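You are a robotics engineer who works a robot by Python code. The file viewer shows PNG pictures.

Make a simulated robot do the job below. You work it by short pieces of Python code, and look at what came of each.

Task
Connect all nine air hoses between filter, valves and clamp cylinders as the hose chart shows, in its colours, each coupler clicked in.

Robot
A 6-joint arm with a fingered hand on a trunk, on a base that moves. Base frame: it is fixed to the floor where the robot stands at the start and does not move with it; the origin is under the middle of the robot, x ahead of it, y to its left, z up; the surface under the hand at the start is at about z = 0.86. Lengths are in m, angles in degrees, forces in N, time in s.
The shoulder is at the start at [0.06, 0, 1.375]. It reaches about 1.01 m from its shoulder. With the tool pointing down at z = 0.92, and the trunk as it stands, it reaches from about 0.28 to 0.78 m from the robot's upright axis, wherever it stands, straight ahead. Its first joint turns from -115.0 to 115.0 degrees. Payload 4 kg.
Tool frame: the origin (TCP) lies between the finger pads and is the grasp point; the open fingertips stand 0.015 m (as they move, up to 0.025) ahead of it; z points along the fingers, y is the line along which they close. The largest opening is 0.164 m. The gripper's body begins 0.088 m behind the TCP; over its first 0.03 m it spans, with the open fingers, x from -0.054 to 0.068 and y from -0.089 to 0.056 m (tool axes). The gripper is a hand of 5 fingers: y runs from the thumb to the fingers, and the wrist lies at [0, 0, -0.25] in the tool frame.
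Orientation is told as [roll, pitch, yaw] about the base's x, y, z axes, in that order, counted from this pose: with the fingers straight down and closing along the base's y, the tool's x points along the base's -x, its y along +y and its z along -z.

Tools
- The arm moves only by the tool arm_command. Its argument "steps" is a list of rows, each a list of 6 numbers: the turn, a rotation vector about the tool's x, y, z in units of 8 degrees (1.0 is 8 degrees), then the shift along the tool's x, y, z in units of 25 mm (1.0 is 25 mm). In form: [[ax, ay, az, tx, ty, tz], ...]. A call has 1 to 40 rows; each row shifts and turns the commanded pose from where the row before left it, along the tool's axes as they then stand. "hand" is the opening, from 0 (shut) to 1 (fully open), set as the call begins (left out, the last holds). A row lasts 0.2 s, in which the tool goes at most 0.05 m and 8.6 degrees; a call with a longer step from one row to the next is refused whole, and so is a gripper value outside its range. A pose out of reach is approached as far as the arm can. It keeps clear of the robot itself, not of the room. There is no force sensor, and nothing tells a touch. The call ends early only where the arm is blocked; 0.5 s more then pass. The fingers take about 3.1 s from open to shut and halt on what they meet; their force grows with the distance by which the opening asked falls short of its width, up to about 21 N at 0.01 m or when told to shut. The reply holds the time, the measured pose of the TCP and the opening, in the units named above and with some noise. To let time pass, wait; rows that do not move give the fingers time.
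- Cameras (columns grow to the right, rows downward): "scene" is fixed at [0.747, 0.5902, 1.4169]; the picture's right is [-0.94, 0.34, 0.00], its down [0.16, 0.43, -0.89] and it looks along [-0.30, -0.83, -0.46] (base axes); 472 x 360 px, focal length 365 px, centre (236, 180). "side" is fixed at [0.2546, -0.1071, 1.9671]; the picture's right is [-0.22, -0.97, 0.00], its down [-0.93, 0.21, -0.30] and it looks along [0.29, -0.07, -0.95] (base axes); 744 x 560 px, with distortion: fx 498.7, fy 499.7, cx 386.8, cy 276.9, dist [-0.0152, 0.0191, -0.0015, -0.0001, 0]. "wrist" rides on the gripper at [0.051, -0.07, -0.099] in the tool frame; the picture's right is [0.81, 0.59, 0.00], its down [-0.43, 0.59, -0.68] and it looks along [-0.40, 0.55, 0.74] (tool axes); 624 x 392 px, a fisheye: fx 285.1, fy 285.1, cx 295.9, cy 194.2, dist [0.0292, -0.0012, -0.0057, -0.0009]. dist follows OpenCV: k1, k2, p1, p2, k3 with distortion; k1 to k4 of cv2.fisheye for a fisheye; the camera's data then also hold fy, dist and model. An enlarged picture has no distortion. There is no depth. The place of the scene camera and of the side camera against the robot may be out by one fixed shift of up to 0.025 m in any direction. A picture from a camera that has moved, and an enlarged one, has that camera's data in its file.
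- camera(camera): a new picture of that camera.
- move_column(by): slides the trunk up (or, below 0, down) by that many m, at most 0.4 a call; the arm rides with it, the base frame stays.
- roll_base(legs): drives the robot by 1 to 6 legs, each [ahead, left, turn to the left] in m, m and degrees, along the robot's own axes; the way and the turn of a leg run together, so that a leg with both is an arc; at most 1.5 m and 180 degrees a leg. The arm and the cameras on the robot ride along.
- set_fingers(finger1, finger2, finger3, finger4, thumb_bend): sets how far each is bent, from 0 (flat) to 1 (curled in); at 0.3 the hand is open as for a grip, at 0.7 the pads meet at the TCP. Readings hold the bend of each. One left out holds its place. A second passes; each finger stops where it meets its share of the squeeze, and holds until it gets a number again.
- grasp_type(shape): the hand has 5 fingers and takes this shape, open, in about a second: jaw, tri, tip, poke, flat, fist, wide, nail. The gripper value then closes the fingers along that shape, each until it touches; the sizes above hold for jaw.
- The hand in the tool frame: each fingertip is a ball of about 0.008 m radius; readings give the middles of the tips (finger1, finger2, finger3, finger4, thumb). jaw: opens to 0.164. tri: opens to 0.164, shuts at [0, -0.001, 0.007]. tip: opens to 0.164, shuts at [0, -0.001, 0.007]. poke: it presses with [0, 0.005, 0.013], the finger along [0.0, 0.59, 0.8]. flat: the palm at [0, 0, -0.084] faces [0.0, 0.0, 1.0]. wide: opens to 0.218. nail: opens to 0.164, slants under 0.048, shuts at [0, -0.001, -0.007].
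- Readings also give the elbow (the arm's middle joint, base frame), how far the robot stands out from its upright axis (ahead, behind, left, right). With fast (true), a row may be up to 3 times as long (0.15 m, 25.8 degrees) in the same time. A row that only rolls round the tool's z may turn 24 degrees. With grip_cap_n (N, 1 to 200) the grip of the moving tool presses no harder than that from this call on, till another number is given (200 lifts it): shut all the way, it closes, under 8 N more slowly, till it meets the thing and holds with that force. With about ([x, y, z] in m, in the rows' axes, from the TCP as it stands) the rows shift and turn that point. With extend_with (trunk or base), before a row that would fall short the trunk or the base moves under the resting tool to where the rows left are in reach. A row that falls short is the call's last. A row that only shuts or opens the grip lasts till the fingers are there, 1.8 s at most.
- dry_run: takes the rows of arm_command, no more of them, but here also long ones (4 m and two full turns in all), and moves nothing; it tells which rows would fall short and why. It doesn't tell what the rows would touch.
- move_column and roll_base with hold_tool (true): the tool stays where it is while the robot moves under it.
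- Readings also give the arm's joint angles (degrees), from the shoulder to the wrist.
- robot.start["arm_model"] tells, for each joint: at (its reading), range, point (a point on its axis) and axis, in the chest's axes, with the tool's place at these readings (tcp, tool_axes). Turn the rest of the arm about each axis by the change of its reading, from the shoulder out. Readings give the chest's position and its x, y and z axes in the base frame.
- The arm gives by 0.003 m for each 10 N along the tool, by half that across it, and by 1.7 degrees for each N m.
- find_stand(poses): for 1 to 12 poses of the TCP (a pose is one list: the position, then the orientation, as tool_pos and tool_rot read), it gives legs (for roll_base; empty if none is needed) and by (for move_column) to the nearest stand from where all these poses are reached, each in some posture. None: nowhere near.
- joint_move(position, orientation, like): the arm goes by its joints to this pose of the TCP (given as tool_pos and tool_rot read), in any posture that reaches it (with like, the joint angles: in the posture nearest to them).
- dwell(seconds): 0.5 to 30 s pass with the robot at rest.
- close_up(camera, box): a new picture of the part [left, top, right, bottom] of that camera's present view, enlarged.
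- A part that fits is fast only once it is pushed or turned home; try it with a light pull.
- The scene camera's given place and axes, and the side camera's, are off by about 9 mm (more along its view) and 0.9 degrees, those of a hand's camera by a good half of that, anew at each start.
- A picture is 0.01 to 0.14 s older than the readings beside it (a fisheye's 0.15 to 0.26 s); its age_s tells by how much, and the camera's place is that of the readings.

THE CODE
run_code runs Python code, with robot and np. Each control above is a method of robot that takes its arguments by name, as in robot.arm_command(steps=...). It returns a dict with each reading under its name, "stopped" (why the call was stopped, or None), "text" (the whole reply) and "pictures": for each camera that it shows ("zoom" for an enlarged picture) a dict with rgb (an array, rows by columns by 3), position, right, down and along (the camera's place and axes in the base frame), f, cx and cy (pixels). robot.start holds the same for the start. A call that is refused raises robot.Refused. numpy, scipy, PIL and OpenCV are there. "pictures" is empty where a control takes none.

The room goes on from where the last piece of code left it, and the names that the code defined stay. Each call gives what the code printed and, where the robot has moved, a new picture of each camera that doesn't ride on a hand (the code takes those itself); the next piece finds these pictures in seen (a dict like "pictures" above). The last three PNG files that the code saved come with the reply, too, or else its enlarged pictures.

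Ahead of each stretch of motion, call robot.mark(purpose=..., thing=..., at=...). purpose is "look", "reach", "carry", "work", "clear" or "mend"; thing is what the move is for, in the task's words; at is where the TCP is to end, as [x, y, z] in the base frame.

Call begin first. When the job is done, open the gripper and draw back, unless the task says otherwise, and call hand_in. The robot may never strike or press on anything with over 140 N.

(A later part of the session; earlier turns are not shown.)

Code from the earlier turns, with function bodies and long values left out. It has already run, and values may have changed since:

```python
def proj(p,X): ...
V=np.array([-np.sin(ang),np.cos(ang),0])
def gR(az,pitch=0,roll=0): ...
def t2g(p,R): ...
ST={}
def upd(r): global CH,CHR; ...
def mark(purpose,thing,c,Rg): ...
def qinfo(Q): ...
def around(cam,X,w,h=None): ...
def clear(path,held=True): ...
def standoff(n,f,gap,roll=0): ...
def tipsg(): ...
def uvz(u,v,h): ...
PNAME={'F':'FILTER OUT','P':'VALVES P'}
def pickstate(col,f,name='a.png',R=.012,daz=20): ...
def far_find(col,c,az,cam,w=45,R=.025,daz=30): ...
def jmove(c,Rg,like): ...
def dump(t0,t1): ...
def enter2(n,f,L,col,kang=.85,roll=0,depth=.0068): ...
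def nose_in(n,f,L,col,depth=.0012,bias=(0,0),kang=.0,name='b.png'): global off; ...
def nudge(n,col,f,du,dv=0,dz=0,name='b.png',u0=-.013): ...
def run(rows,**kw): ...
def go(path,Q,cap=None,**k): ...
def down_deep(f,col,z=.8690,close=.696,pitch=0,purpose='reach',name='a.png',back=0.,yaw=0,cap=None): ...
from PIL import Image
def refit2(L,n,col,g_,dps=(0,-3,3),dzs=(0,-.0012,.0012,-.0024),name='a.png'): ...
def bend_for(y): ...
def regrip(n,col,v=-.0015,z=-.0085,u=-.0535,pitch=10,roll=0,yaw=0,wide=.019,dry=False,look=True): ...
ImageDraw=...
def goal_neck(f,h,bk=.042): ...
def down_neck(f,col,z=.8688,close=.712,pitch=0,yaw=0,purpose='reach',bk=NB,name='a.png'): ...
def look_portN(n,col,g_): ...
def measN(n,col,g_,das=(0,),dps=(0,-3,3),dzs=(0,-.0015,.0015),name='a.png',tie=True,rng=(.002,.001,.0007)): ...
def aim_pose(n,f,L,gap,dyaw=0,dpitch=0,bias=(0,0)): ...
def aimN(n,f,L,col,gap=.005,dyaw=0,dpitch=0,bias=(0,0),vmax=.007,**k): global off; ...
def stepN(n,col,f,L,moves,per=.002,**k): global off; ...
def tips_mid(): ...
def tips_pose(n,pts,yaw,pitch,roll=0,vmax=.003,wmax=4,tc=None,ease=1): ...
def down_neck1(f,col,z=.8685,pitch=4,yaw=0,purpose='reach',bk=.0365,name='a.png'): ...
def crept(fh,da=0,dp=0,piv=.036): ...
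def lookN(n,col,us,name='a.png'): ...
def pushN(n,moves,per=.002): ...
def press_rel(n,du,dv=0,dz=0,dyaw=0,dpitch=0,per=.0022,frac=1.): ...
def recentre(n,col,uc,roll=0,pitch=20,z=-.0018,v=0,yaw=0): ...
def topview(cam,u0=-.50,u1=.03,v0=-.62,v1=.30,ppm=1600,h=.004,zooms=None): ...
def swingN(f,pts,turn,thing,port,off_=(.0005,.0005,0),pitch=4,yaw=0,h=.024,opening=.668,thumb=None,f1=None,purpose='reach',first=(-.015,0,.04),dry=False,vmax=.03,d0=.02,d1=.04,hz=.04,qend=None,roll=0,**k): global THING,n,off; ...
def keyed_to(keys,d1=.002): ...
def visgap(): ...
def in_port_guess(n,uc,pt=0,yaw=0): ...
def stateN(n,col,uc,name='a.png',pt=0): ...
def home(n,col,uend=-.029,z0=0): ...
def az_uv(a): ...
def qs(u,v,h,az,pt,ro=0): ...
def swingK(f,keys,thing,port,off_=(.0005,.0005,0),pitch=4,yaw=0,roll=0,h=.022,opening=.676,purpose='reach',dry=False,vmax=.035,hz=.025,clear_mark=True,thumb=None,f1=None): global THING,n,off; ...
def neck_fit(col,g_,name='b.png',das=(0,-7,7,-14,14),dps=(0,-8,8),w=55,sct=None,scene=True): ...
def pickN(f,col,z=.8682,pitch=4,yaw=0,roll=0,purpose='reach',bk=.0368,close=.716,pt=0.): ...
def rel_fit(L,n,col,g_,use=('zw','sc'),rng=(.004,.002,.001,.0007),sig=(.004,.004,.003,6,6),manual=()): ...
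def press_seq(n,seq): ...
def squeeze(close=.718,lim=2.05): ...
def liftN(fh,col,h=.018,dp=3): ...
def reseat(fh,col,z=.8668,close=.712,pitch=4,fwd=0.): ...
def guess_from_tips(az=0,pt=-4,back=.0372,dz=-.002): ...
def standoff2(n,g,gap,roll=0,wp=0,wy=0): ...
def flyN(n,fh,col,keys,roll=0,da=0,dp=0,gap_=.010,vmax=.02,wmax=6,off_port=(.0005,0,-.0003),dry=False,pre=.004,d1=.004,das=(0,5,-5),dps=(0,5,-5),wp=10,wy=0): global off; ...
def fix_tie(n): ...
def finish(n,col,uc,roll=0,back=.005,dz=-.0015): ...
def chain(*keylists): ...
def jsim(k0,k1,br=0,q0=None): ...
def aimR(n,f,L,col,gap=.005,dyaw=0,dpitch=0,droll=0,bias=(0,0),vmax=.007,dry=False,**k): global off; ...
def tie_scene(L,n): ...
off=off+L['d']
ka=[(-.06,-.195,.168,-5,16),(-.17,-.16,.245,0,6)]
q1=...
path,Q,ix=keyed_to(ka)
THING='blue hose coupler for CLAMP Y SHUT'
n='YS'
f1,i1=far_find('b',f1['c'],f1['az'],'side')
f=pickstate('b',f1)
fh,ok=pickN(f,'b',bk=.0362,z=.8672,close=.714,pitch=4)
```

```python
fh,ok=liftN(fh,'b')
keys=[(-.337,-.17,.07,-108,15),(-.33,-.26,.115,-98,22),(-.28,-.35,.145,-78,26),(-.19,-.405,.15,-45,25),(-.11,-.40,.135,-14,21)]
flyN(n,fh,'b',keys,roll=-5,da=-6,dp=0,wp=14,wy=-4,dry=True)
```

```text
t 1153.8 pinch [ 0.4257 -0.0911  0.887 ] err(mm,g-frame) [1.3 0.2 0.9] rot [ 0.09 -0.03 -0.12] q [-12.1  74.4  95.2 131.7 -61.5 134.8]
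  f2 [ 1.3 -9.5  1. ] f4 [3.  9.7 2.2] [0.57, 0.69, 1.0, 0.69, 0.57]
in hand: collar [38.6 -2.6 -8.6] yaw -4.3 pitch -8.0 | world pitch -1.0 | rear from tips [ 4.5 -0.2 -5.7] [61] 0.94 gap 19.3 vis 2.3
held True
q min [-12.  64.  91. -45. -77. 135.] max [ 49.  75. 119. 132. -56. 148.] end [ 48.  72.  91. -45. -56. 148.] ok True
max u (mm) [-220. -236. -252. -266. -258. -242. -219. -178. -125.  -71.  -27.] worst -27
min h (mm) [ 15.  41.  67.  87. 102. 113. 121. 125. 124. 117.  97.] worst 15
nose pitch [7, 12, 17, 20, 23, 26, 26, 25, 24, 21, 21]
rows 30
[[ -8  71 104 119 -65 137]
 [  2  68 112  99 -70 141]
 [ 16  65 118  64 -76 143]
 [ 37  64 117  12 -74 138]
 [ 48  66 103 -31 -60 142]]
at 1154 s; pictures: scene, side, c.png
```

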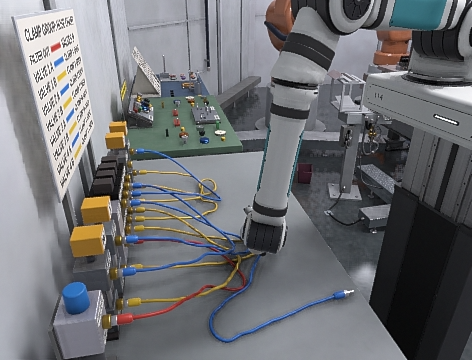

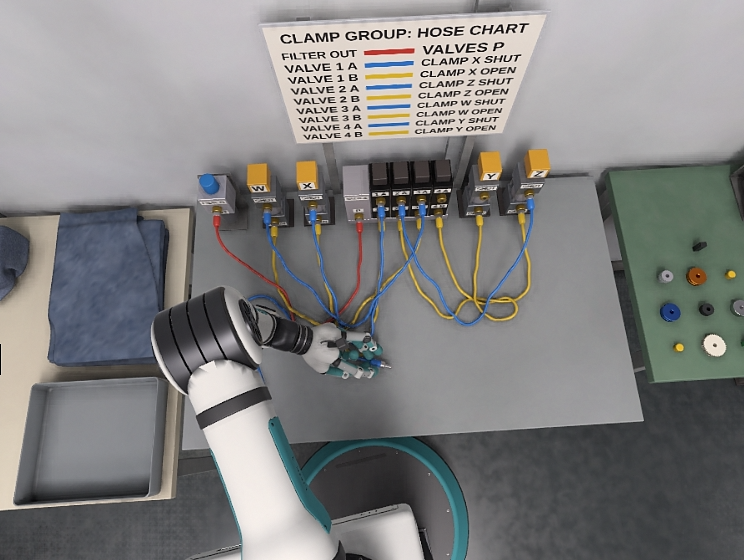

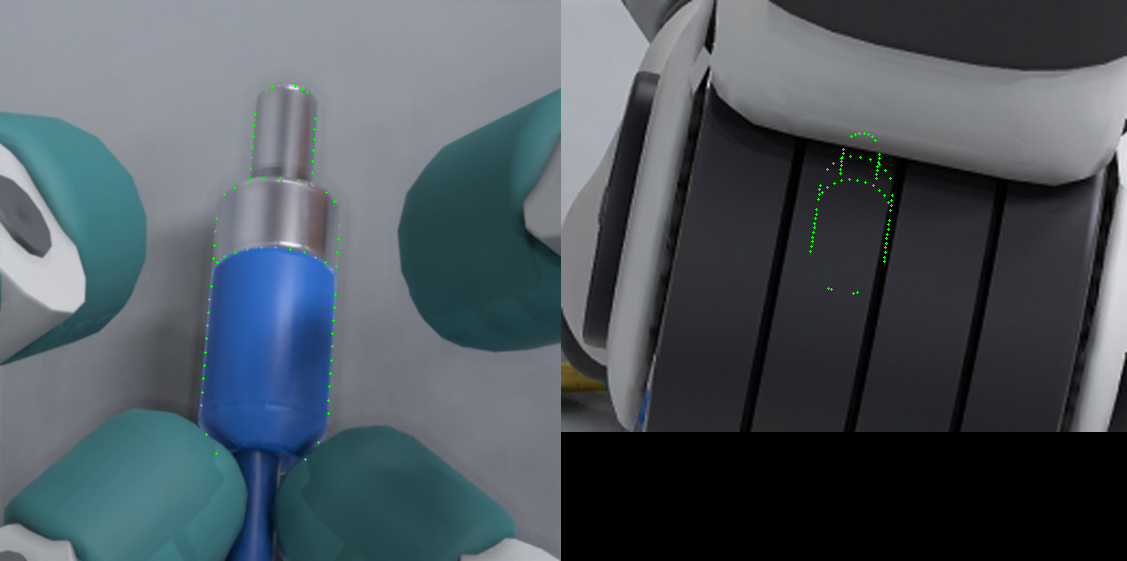

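```python
k1=[(-.305,-.105,.07,-108,14),(-.215,-.125,.145,-92,23),(-.18,-.25,.15,-92,24)]
k2=[(-.21,-.38,.15,-80,25),(-.17,-.43,.145,-45,24),(-.10,-.40,.135,-12,21,-5)]
for path,Q in chain(k1,k2): clear(path)
```

```text
q min [-14.  67.  95.  95. -75. 127.] max [  2.  75.  98. 132. -62. 135.] end [  2.  67.  96.  95. -73. 127.] ok True
q min [  2.  64.  96. -38. -73. 127.] max [ 50.  67. 114.  95. -58. 148.] end [ 50.  67.  99. -38. -58. 148.] ok True
max u (mm) [-220. -220. -218. -213. -196. -178. -160. -148. -140. -132. -124.] worst -124
min h (mm) [ 15.  39.  62.  83.  96. 110. 121. 126. 127. 128. 129.] worst 15
nose pitch [7, 11, 15, 18, 20, 22, 23, 23, 24, 24, 24]
max u (mm) [-124. -130. -137. -145. -153. -156. -158. -142. -114.  -87.  -62.] worst -62
min h (mm) [129. 128. 128. 127. 127. 127. 126. 124. 122. 120. 119.] worst 119
nose pitch [24, 24, 25, 25, 25, 25, 25, 24, 23, 22, 21]
at 1154 s; pictures: none, as the robot has not moved
```

```python
mark('carry',THING,*standoff(n,fh,.012))
path,Q,ix=keyed_to(k1); go(path,Q,vmax=.018,wmax=5); tipsg(); print('vis %.2f'%visgap())
fh2=neck_fit('b',dict(c=np.array([.0385,-.002,-.003]),az=-4,pt=-5),'c.png',das=(0,6,-6),dps=(0,6,-6),scene=False)
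topview('scene',-.52,.03,-.55,.30,1200).save('a.png')
```

```text
t 1158.5 pinch [ 0.5431 -0.2616  1.0113] err(mm,g-frame) [-0.4 -0.7  0.5] rot [-0.13  0.15  0.08] q [  2.3  67.   96.6  95.1 -72.5 126.7]
  f2 [ 1.3 -9.5  1. ] f4 [3.  9.7 2.2] [0.57, 0.69, 1.0, 0.69, 0.57]
vis 2.00
in hand: collar [38.5  0.4 -8.5] yaw 0.4 pitch -7.8 | world pitch 16.2 | rear from tips [ 4.3  0.1 -5.7] [61] 0.97 gap 19.3 vis 2.0
at 1159 s; pictures: scene, side, c.png, a.png
```

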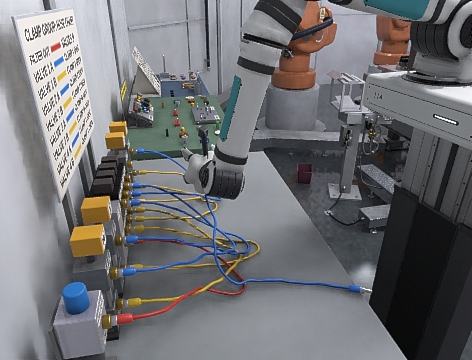

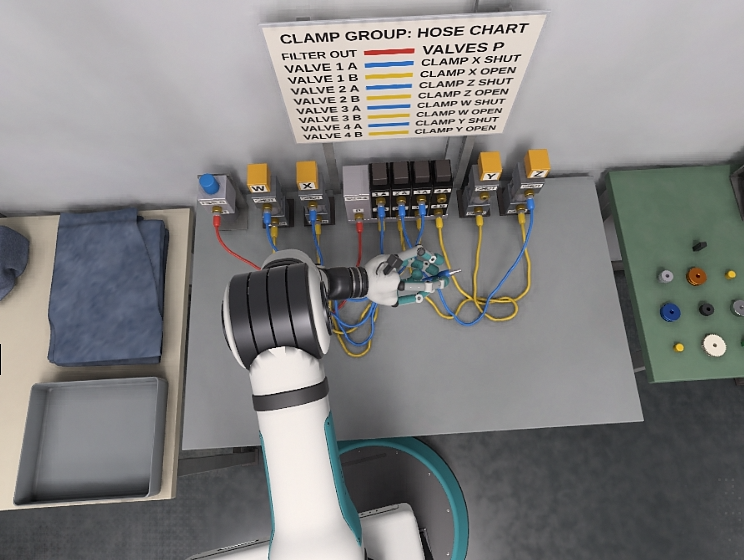

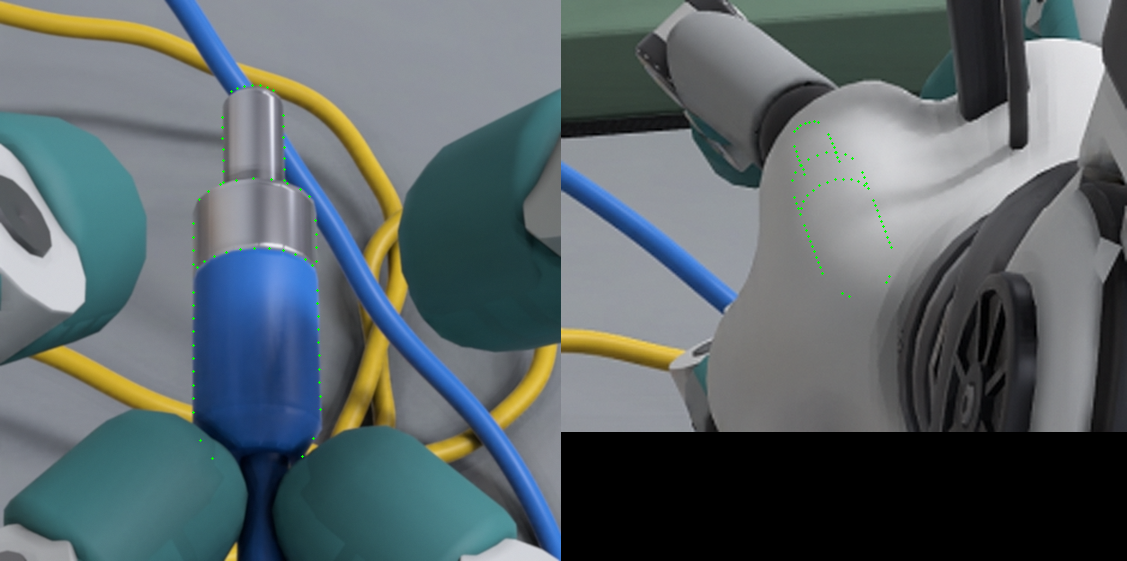

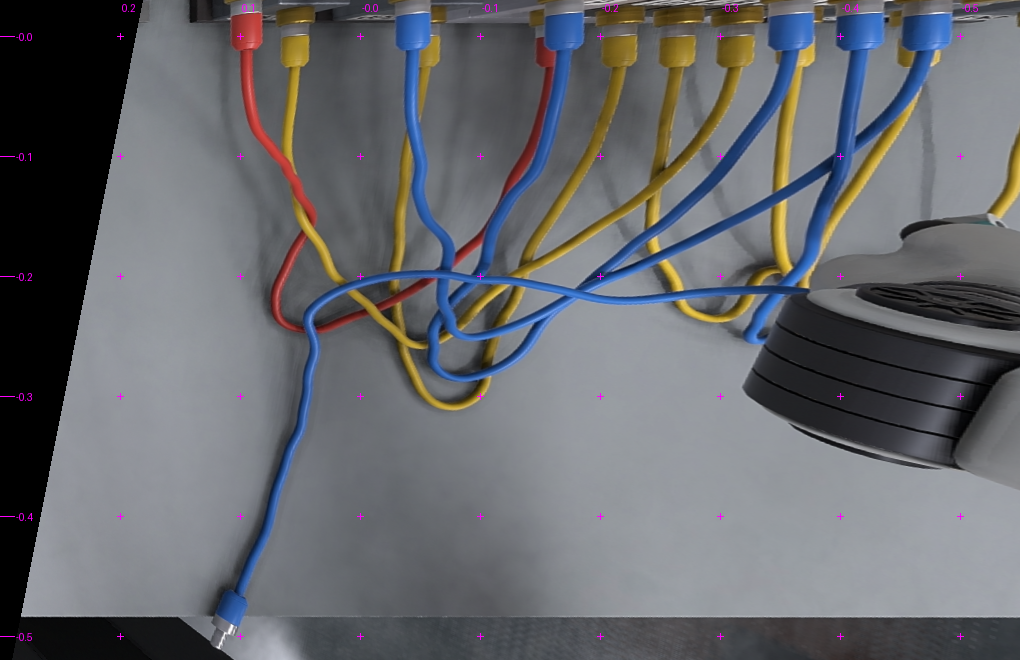

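```python
k2=[(-.16,-.33,.15,-90,24),(-.165,-.40,.15,-82,24),(-.17,-.45,.148,-62,24)]
path,Q,ix=keyed_to(k2); qinfo(Q); clear(path)
go(path,Q,vmax=.018,wmax=5); tipsg(); print('vis %.2f'%visgap())
fh2=neck_fit('b',dict(c=np.array([.0385,-.002,-.005]),az=-4,pt=-7),'c.png',das=(0,6,-6),dps=(0,6,-6),scene=True)
topview('scene',-.52,.03,-.55,.30,1200).save('a.png')
```

```text
q min [  2.  64.  95.  28. -73. 126.] max [ 36.  68. 108.  95. -65. 140.] end [ 36.  64. 108.  28. -65. 140.] ok True
max u (mm) [-124. -120. -115. -112. -109. -109. -112. -117. -123. -134. -138.] worst -109
min h (mm) [129. 129. 129. 129. 129. 129. 129. 129. 128. 128. 127.] worst 127
nose pitch [24, 24, 24, 24, 24, 24, 24, 24, 24, 24, 24]
t 1162.7 pinch [ 0.5196 -0.4613  1.0092] err(mm,g-frame) [-0.2 -0.9  0.2] rot [-0.31  0.03  0.11] q [ 35.5  64.  108.7  28.  -65.5 140.2]
  f2 [ 0.7 -9.5  0.9] f4 [1.9 8.6 2.8] [0.57, 0.68, 1.0, 0.7, 0.57]
vis 2.00
in hand: collar [36.9 -6.  -2.2] yaw -9.4 pitch -4.4 | world pitch 19.3 | rear from tips [ 3.7 -0.3 -1.6] [60, 23] 0.94 gap 18.2 vis 1.9
at 1169 s; pictures: scene, side, c.png, a.png
```

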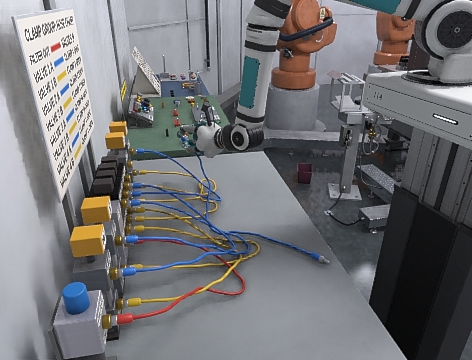

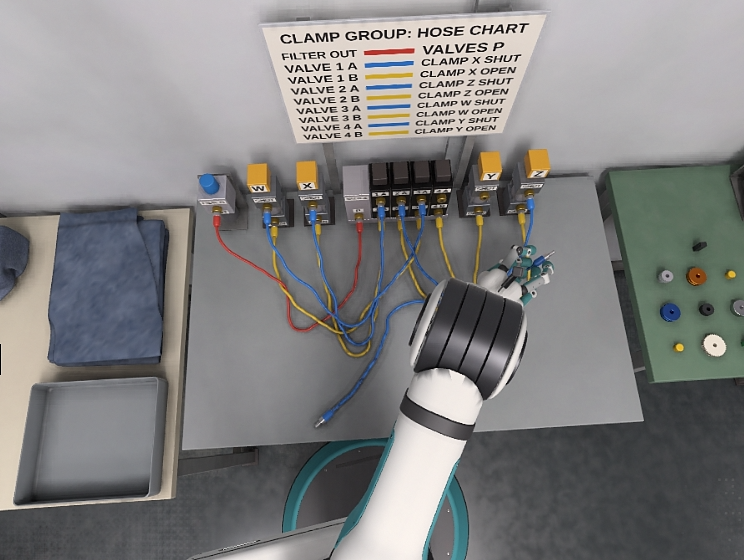

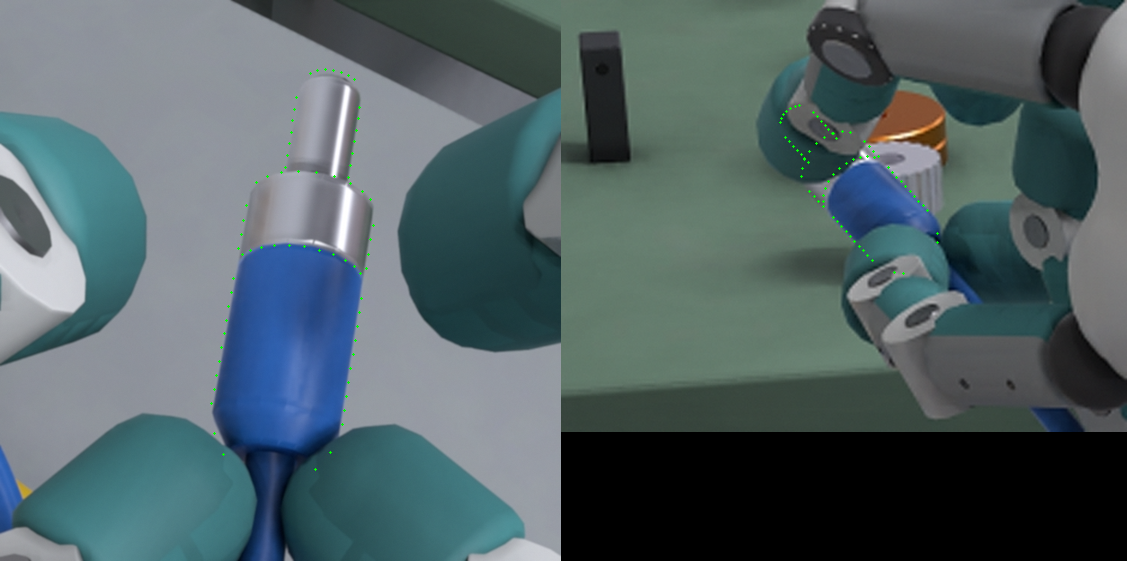

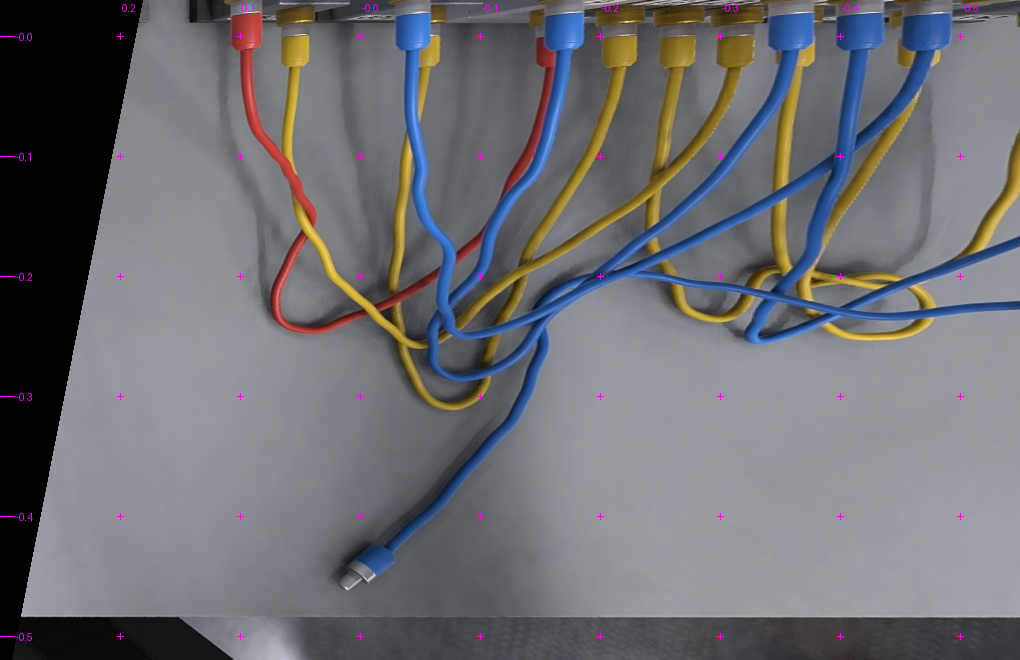

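```python
keys=[(-.135,-.435,.14,-32,22,-3),(-.095,-.40,.125,-8,20,-5)]
flyN(n,fh2,'b',keys,roll=-6,da=-5,dp=0,wp=14,wy=-9,gap_=.012,dry=True)
f,L=flyN(n,fh2,'b',keys,roll=-6,da=-5,dp=0,wp=14,wy=-9,gap_=.012,vmax=.014,wmax=5)
```

```text
q min [ 36.  64.  93. -45. -65. 140.] max [ 51.  70. 109.  28. -51. 151.] end [ 46.  70.  93. -41. -51. 145.] ok True
max u (mm) [-138. -127. -113.  -99.  -86.  -75.  -65.  -55.  -45.  -35.  -24.] worst -24
min h (mm) [127. 126. 124. 122. 119. 116. 113. 110. 107. 102.  95.] worst 95
nose pitch [24, 23, 23, 22, 21, 21, 20, 20, 19, 17, 16]
rows 14
[[ 47  65 107 -14 -62 143]
 [ 51  68  96 -44 -57 151]]
q min [ 36.  64.  93. -45. -65. 140.] max [ 51.  70. 109.  28. -51. 151.] end [ 46.  70.  93. -41. -51. 145.] ok True
t 1173.2 pinch [ 0.6402 -0.4025  0.9695] err(mm,g-frame) [ 0.5 -0.2 -1.4] rot [ 0.06  0.05 -0.  ] q [ 45.5  69.4  93.3 -41.2 -51.3 145.2]
  f2 [ 0.5 -7.5  1.8] f4 [ 2.1 10.5  2.9] [0.57, 0.7, 1.0, 0.69, 0.57]
vis 1.39
scene tie [0.4 0.  0.2] 21 0.07
cam shift [-0.9 -1.4 -0.7] hole (boss [-0.7 -1.2 -0.5]) slide 2.9 | tip u,v,z [ -9.2  -5.8 -16.4] yaw -13.5 pitch 0.7 [53, 50] 0.93 | in hand [ 35.8 -10.2 -15.3] -17.6 -18.0
gap 18.1
at 1173 s; pictures: scene, side, a.png
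```

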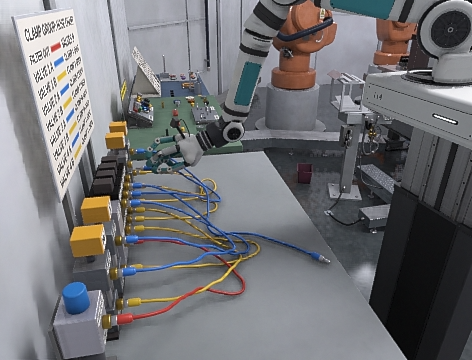

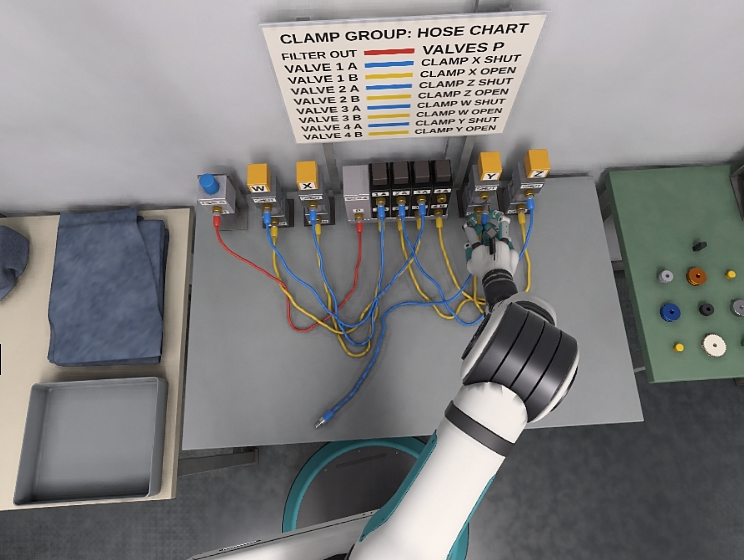

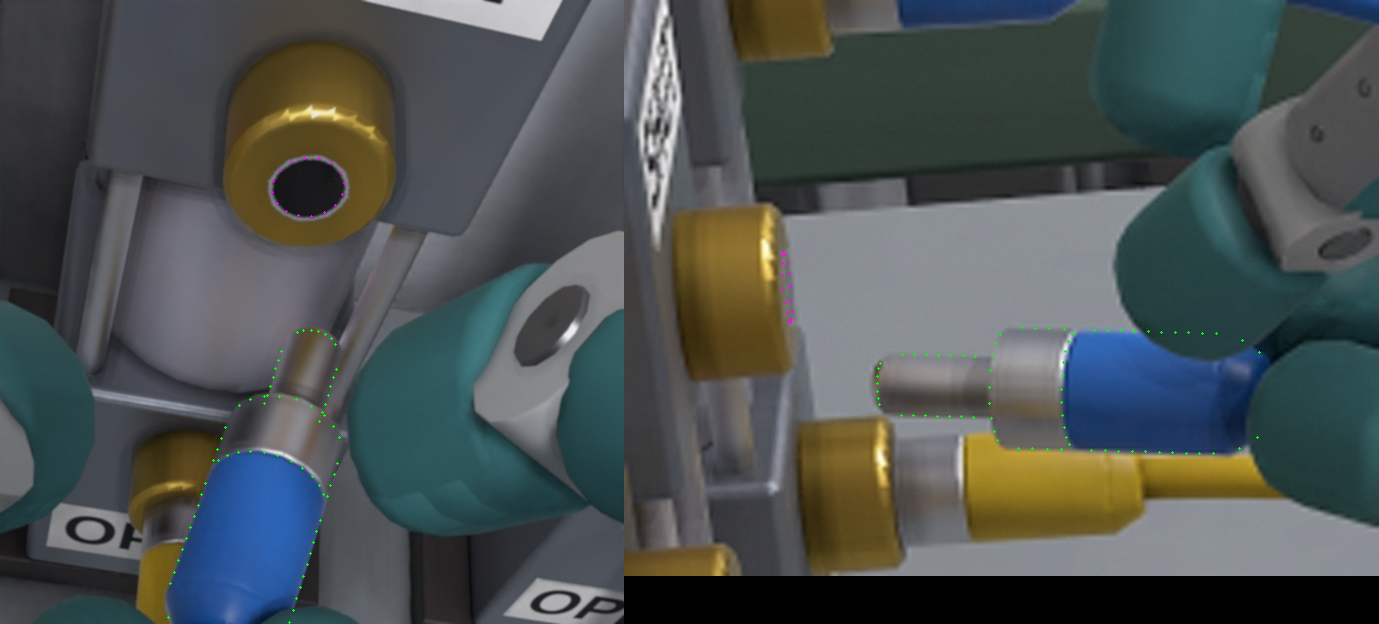

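```python
f,L=aimR(n,f,L,'b',gap=.003,dyaw=1.5,dpitch=0,vmax=.008,dps=(0,3),dzs=(0,),rng=(.003,.002,.001,.0007))
v_=visgap(); print('vis %.2f'%v_, f['tip'])
t=f['tip']*1000
if abs(t[1])<1.8 and abs(t[2])<1.8 and -5.5<t[0]<-1.2:
    off=off+L['d']; L['d']=np.zeros(3)
    du=2.2-t[0]
    press_seq(n,[(du*.25,-t[1]+.1,-t[2],0,0),(du*.35,0,0,0,0),(du*.4,-.1,0,0,0)])
    f,L=measN(n,'b',f['g'],tie=False,dps=(0,),dzs=(0,),rng=(.003,.002,.001,.0007),name='b.png'); print('vis %.2f'%visgap())
```

```text
q min [ 45.  67.  93. -43. -51. 145.] max [ 45.  70.  94. -41. -50. 147.] end [ 45.  68.  94. -43. -50. 147.] ok True
t 1174.3 pinch [ 0.6454 -0.3995  0.9858] err(mm,g-frame) [-0.8 -0.6 -1.2] rot [-0.02  0.36 -0.34] q [ 45.   67.3  94.  -42.8 -50.3 146.7]
  f2 [ 0.5 -7.5  1.8] f4 [ 2.1 10.5  2.9] [0.57, 0.7, 1.0, 0.69, 0.57]
cam shift [-0.4  0.1 -0.4] hole (boss [-0.1  0.2 -0.1]) slide 2.9 | tip u,v,z [-3.  -0.1  0.1] yaw -12.4 pitch 1.8 [42, 50] 0.97 | in hand [ 36.3 -10.4 -15.2] -18.2 -16.9
gap 18.1
vis 1.43 [-0.003  -0.0001  0.0001]
t 1175.2 pinch [ 0.6505 -0.4001  0.9857] err(mm,g-frame) [-0.8 -0.5 -1.1] rot [-0.02  0.36 -0.34] q [ 44.7  67.5  93.4 -42.7 -49.8 147.1]
  f2 [ 0.5 -7.5  1.8] f4 [ 2.1 10.5  2.9] [0.57, 0.7, 1.0, 0.69, 0.57]
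   tips mid (reading) [-51.5  13.3   4.4] f2 [-51.4   4.3   5.2] f4 [-51.6  22.2   3.6]
cam shift [0.5 0.7 0.3] boss (boss [0.5 0.7 0.3]) slide 1.7 | tip u,v,z [1.9 0.1 0.1] yaw -13.3 pitch 0.6 [50, 48] 0.95 | in hand [ 35.6 -10.7 -14.9] -19.0 -18.2
gap 18.1
vis 0.98
at 1178 s; pictures: scene, side, a.png, b.png
```

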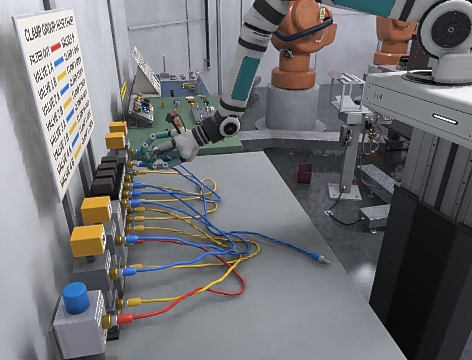

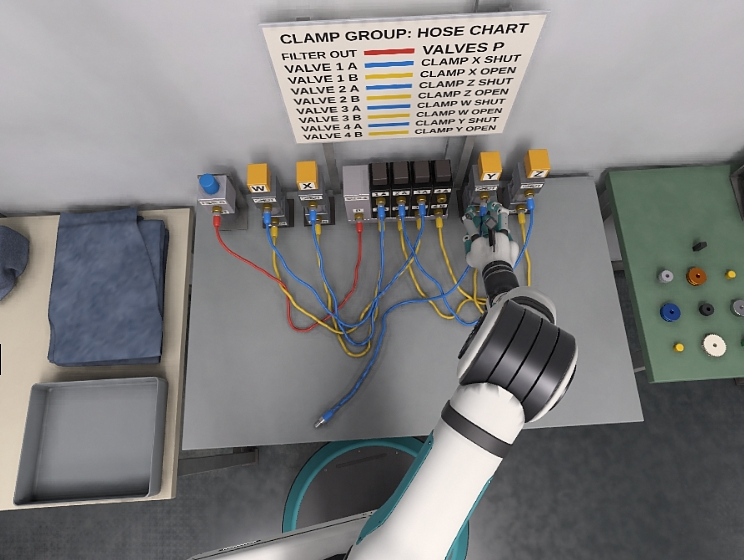

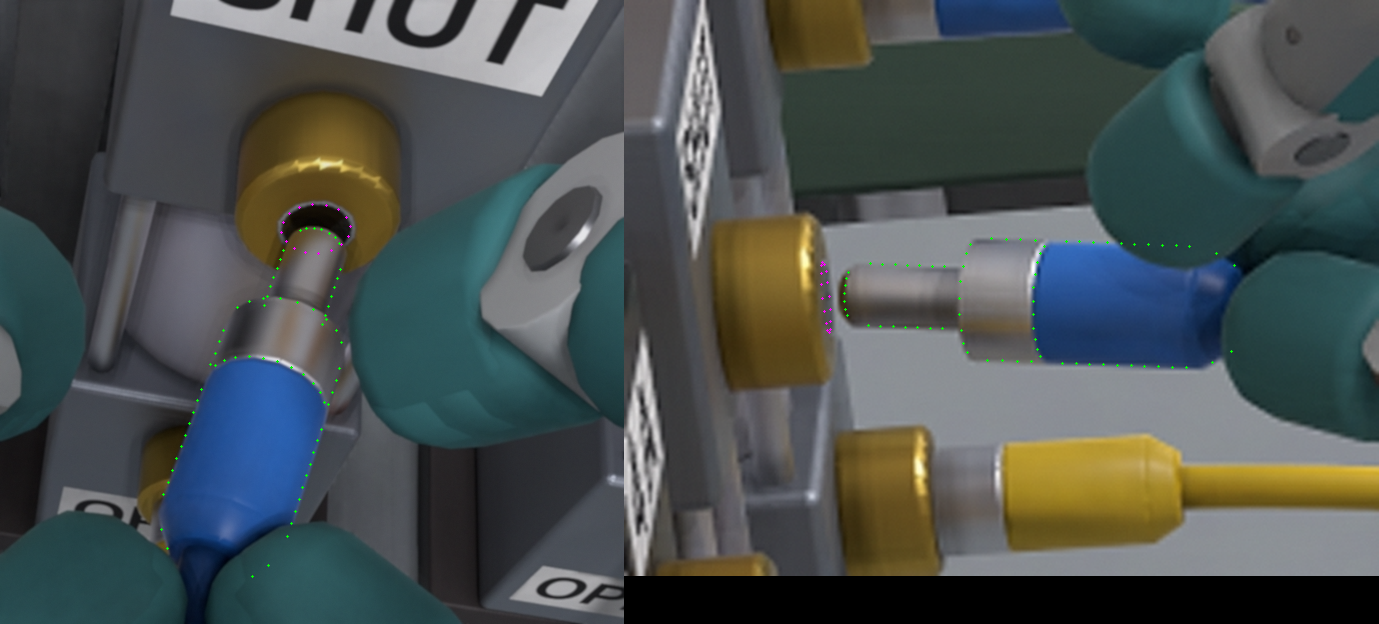

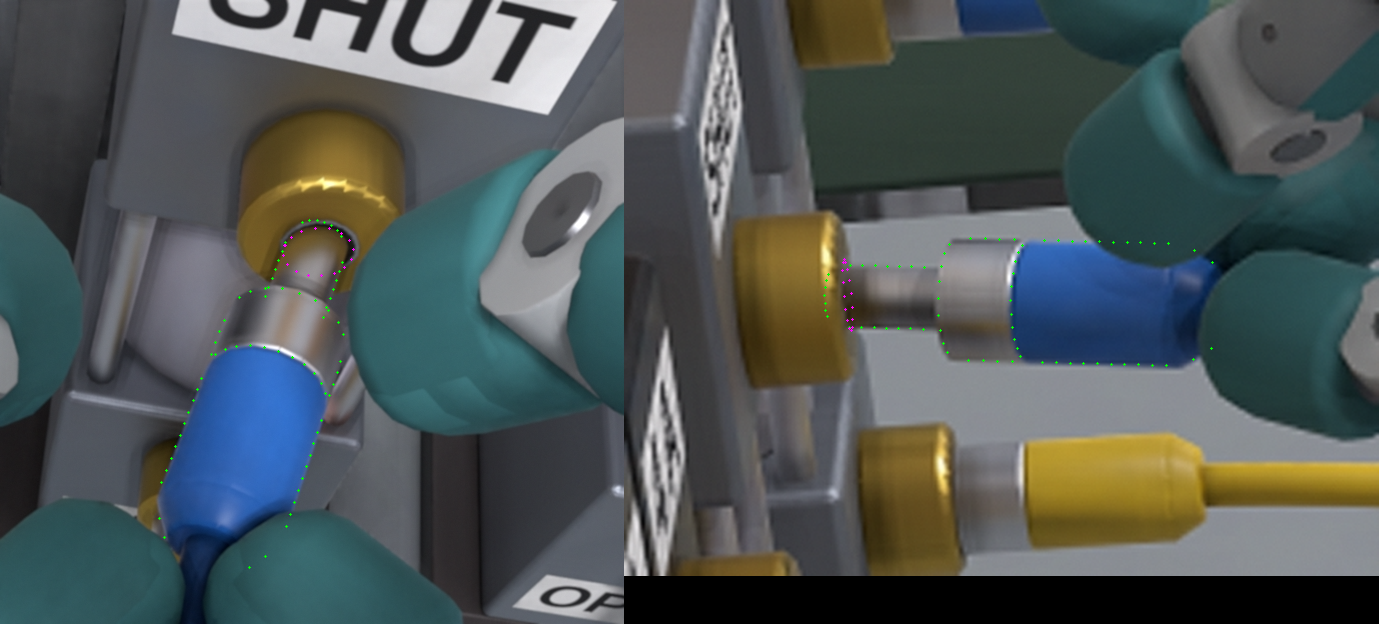

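```python
press_seq(n,[(.9,-2.5,0,1.6,0),(.9,-2.6,0,1.6,0),(1.1,-2.6,0,1.6,0),(1.4,-2.6,0,1.6,0),(1.9,-2.2,0,1.2,0),(2.2,-.3,0,0,0)])
u=lookN(n,'b',(-.007,-.009,-.011,-.005)); print(ST['q'])
```

```text
t 1181.6 pinch [ 0.6586 -0.4149  0.9868] err(mm,g-frame) [ 1.  -1.4 -0.6] rot [0.18 0.06 0.07] q [ 48.   70.3  85.6 -58.7 -50.  155.6]
  f2 [ 1.6 -5.4  3.7] f4 [1.  7.2 2.5] [0.57, 0.71, 1.0, 0.7, 0.57]
   tips mid (reading) [-41.4  -0.5   6.3] f2 [-40.   -6.4   8.1] f4 [-42.9   5.5   4.6]
   collar u -7.3 pitch 0.4 [4] give [ 1.4 -1.2 -0.1]
gap 12.7
[ 48.   70.3  85.6 -58.7 -50.  155.6]
at 1182 s; pictures: scene, side, a.png
```

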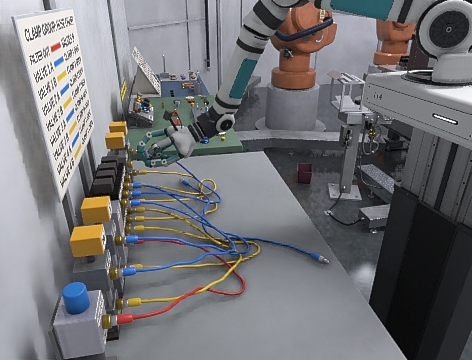

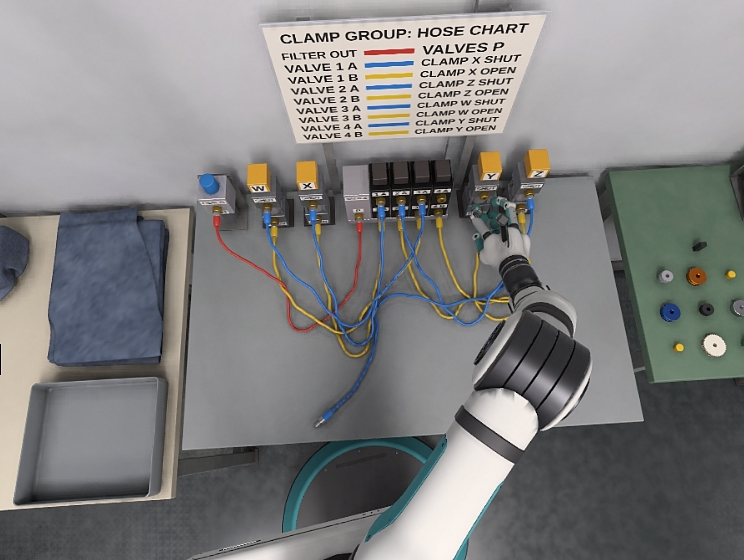

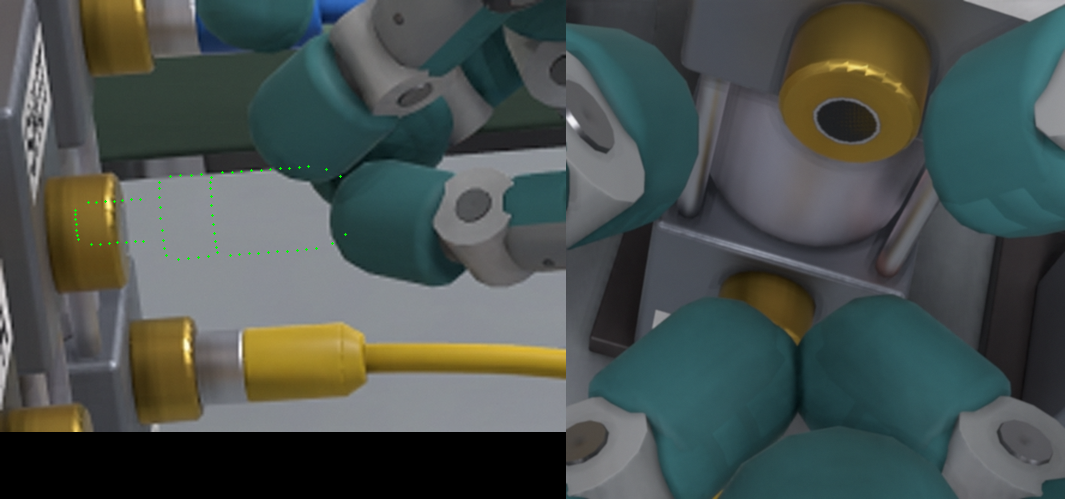

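```python
topview('scene',-.52,.03,-.62,.10,1500).save('a.png')
z=around('scene',uvz(-.10,-.42,.03),45); Image.fromarray(z['rgb']).resize((944,720),Image.BICUBIC).save('b.png')
w=robot.camera(camera='wrist')['pictures']['wrist']['rgb']; Image.fromarray(w).resize((1248,784),Image.BICUBIC).save('c.png')
```

```text
at 1182 s; pictures: a.png, b.png, c.png
```

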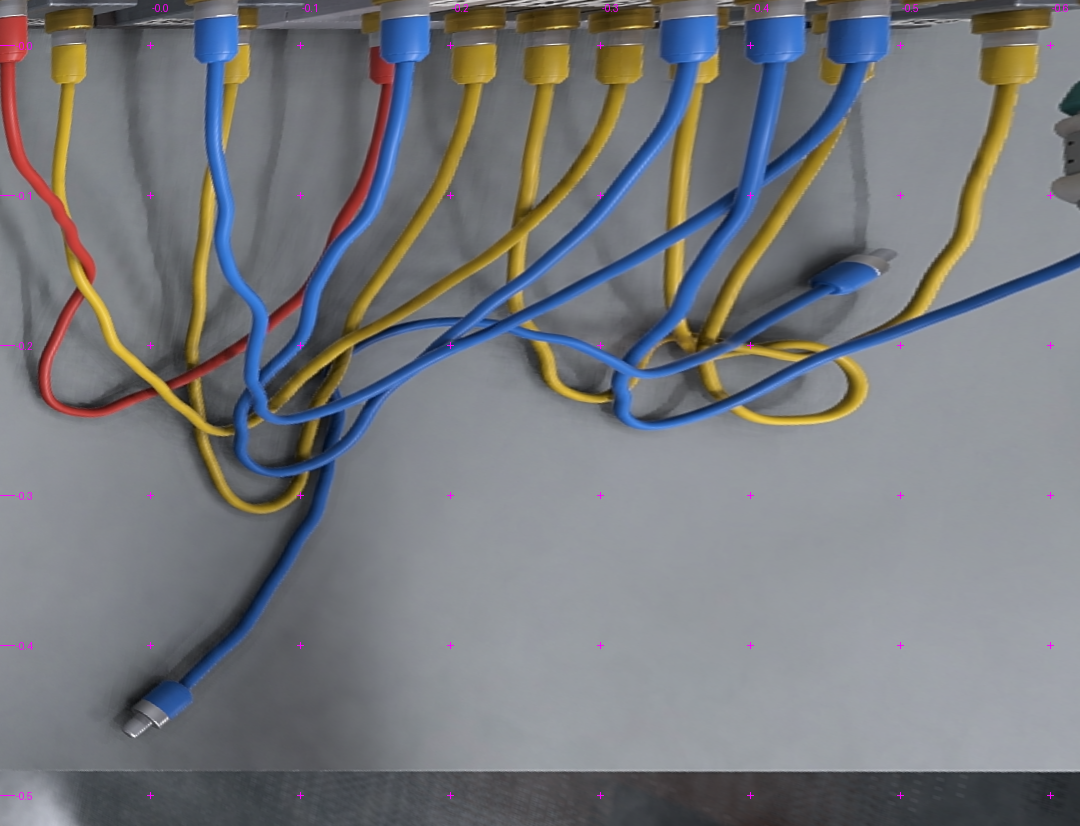

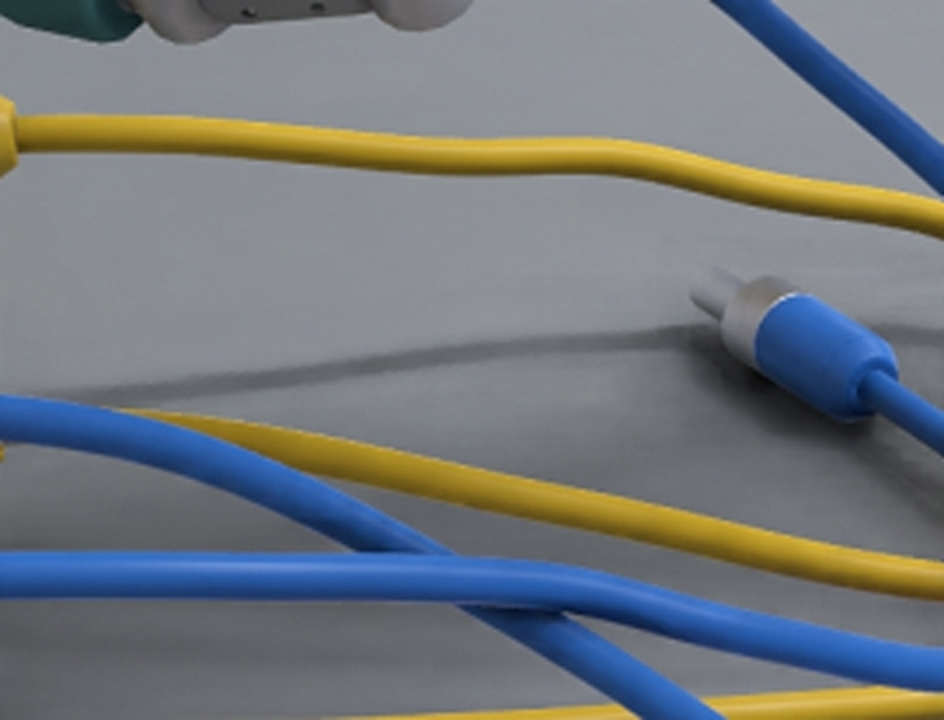

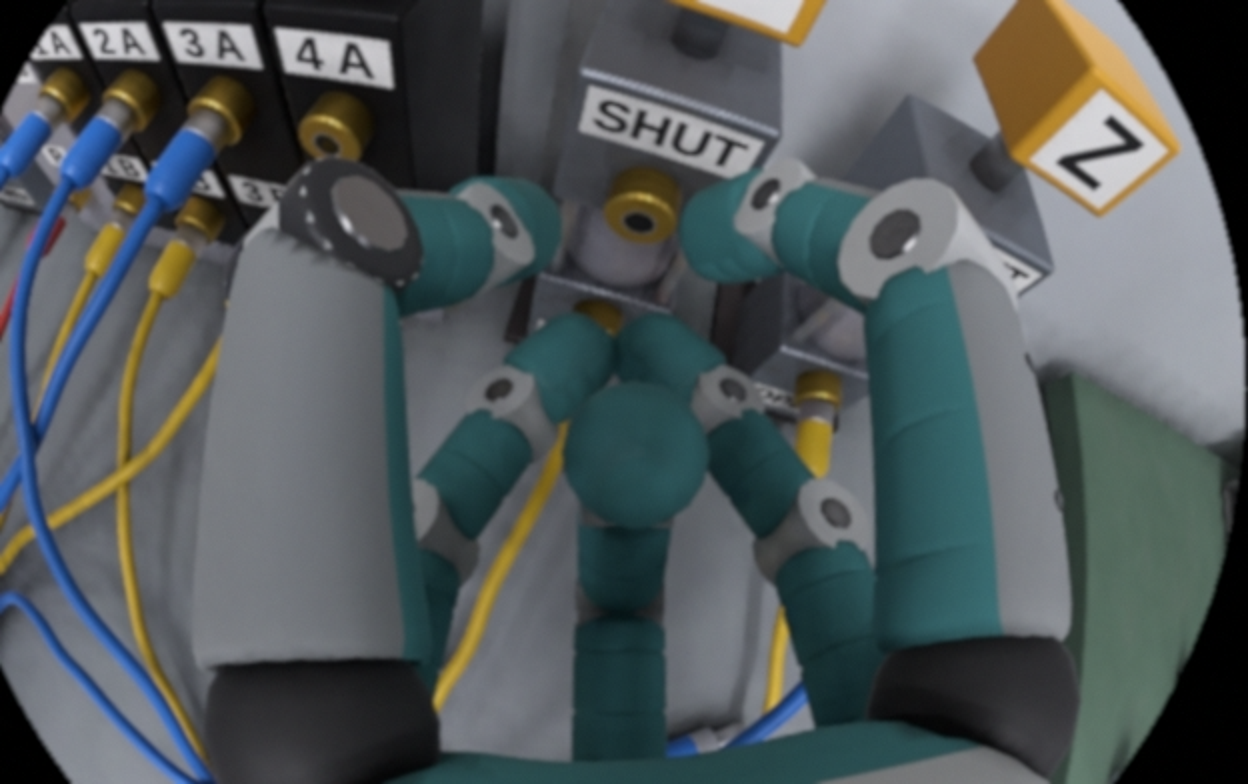

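```python
zs=around('scene',uvz(-.18,-.38,.03),70); zd=around('side',uvz(-.17,-.36,.03),110)
def gridov(z,hs=(0.004,),us=np.arange(-.3,0.01,.05),vs=np.arange(-.55,-.15,.05),s=2):
    im=Image.fromarray(z['rgb']).resize((int(z['rgb'].shape[1]*s),int(z['rgb'].shape[0]*s)),Image.BICUBIC); D=ImageDraw.Draw(im)
    for u in us:
        for v in vs:
            x,y=proj(z,uvz(u,v,hs[0])[None])[0]*s; D.line([x-3,y,x+3,y],fill=(255,0,255)); D.line([x,y-3,x,y+3],fill=(255,0,255)); D.text((x+3,y+2),'%d,%d'%(round(u*100),round(v*100)),fill=(255,0,255))
    return im
gridov(zs,s=2.4).save('a.png'); gridov(zd,s=1.5).save('b.png')
fb,ib=far_find('b',uvz(-.147,-.47,.0073),-72,'scene'); ib.save('c.png')
```

```text
b collar uv [-0.1459 -0.4707] az -69.3 [40] 0.95
at 1182 s; pictures: a.png, b.png, c.png
```

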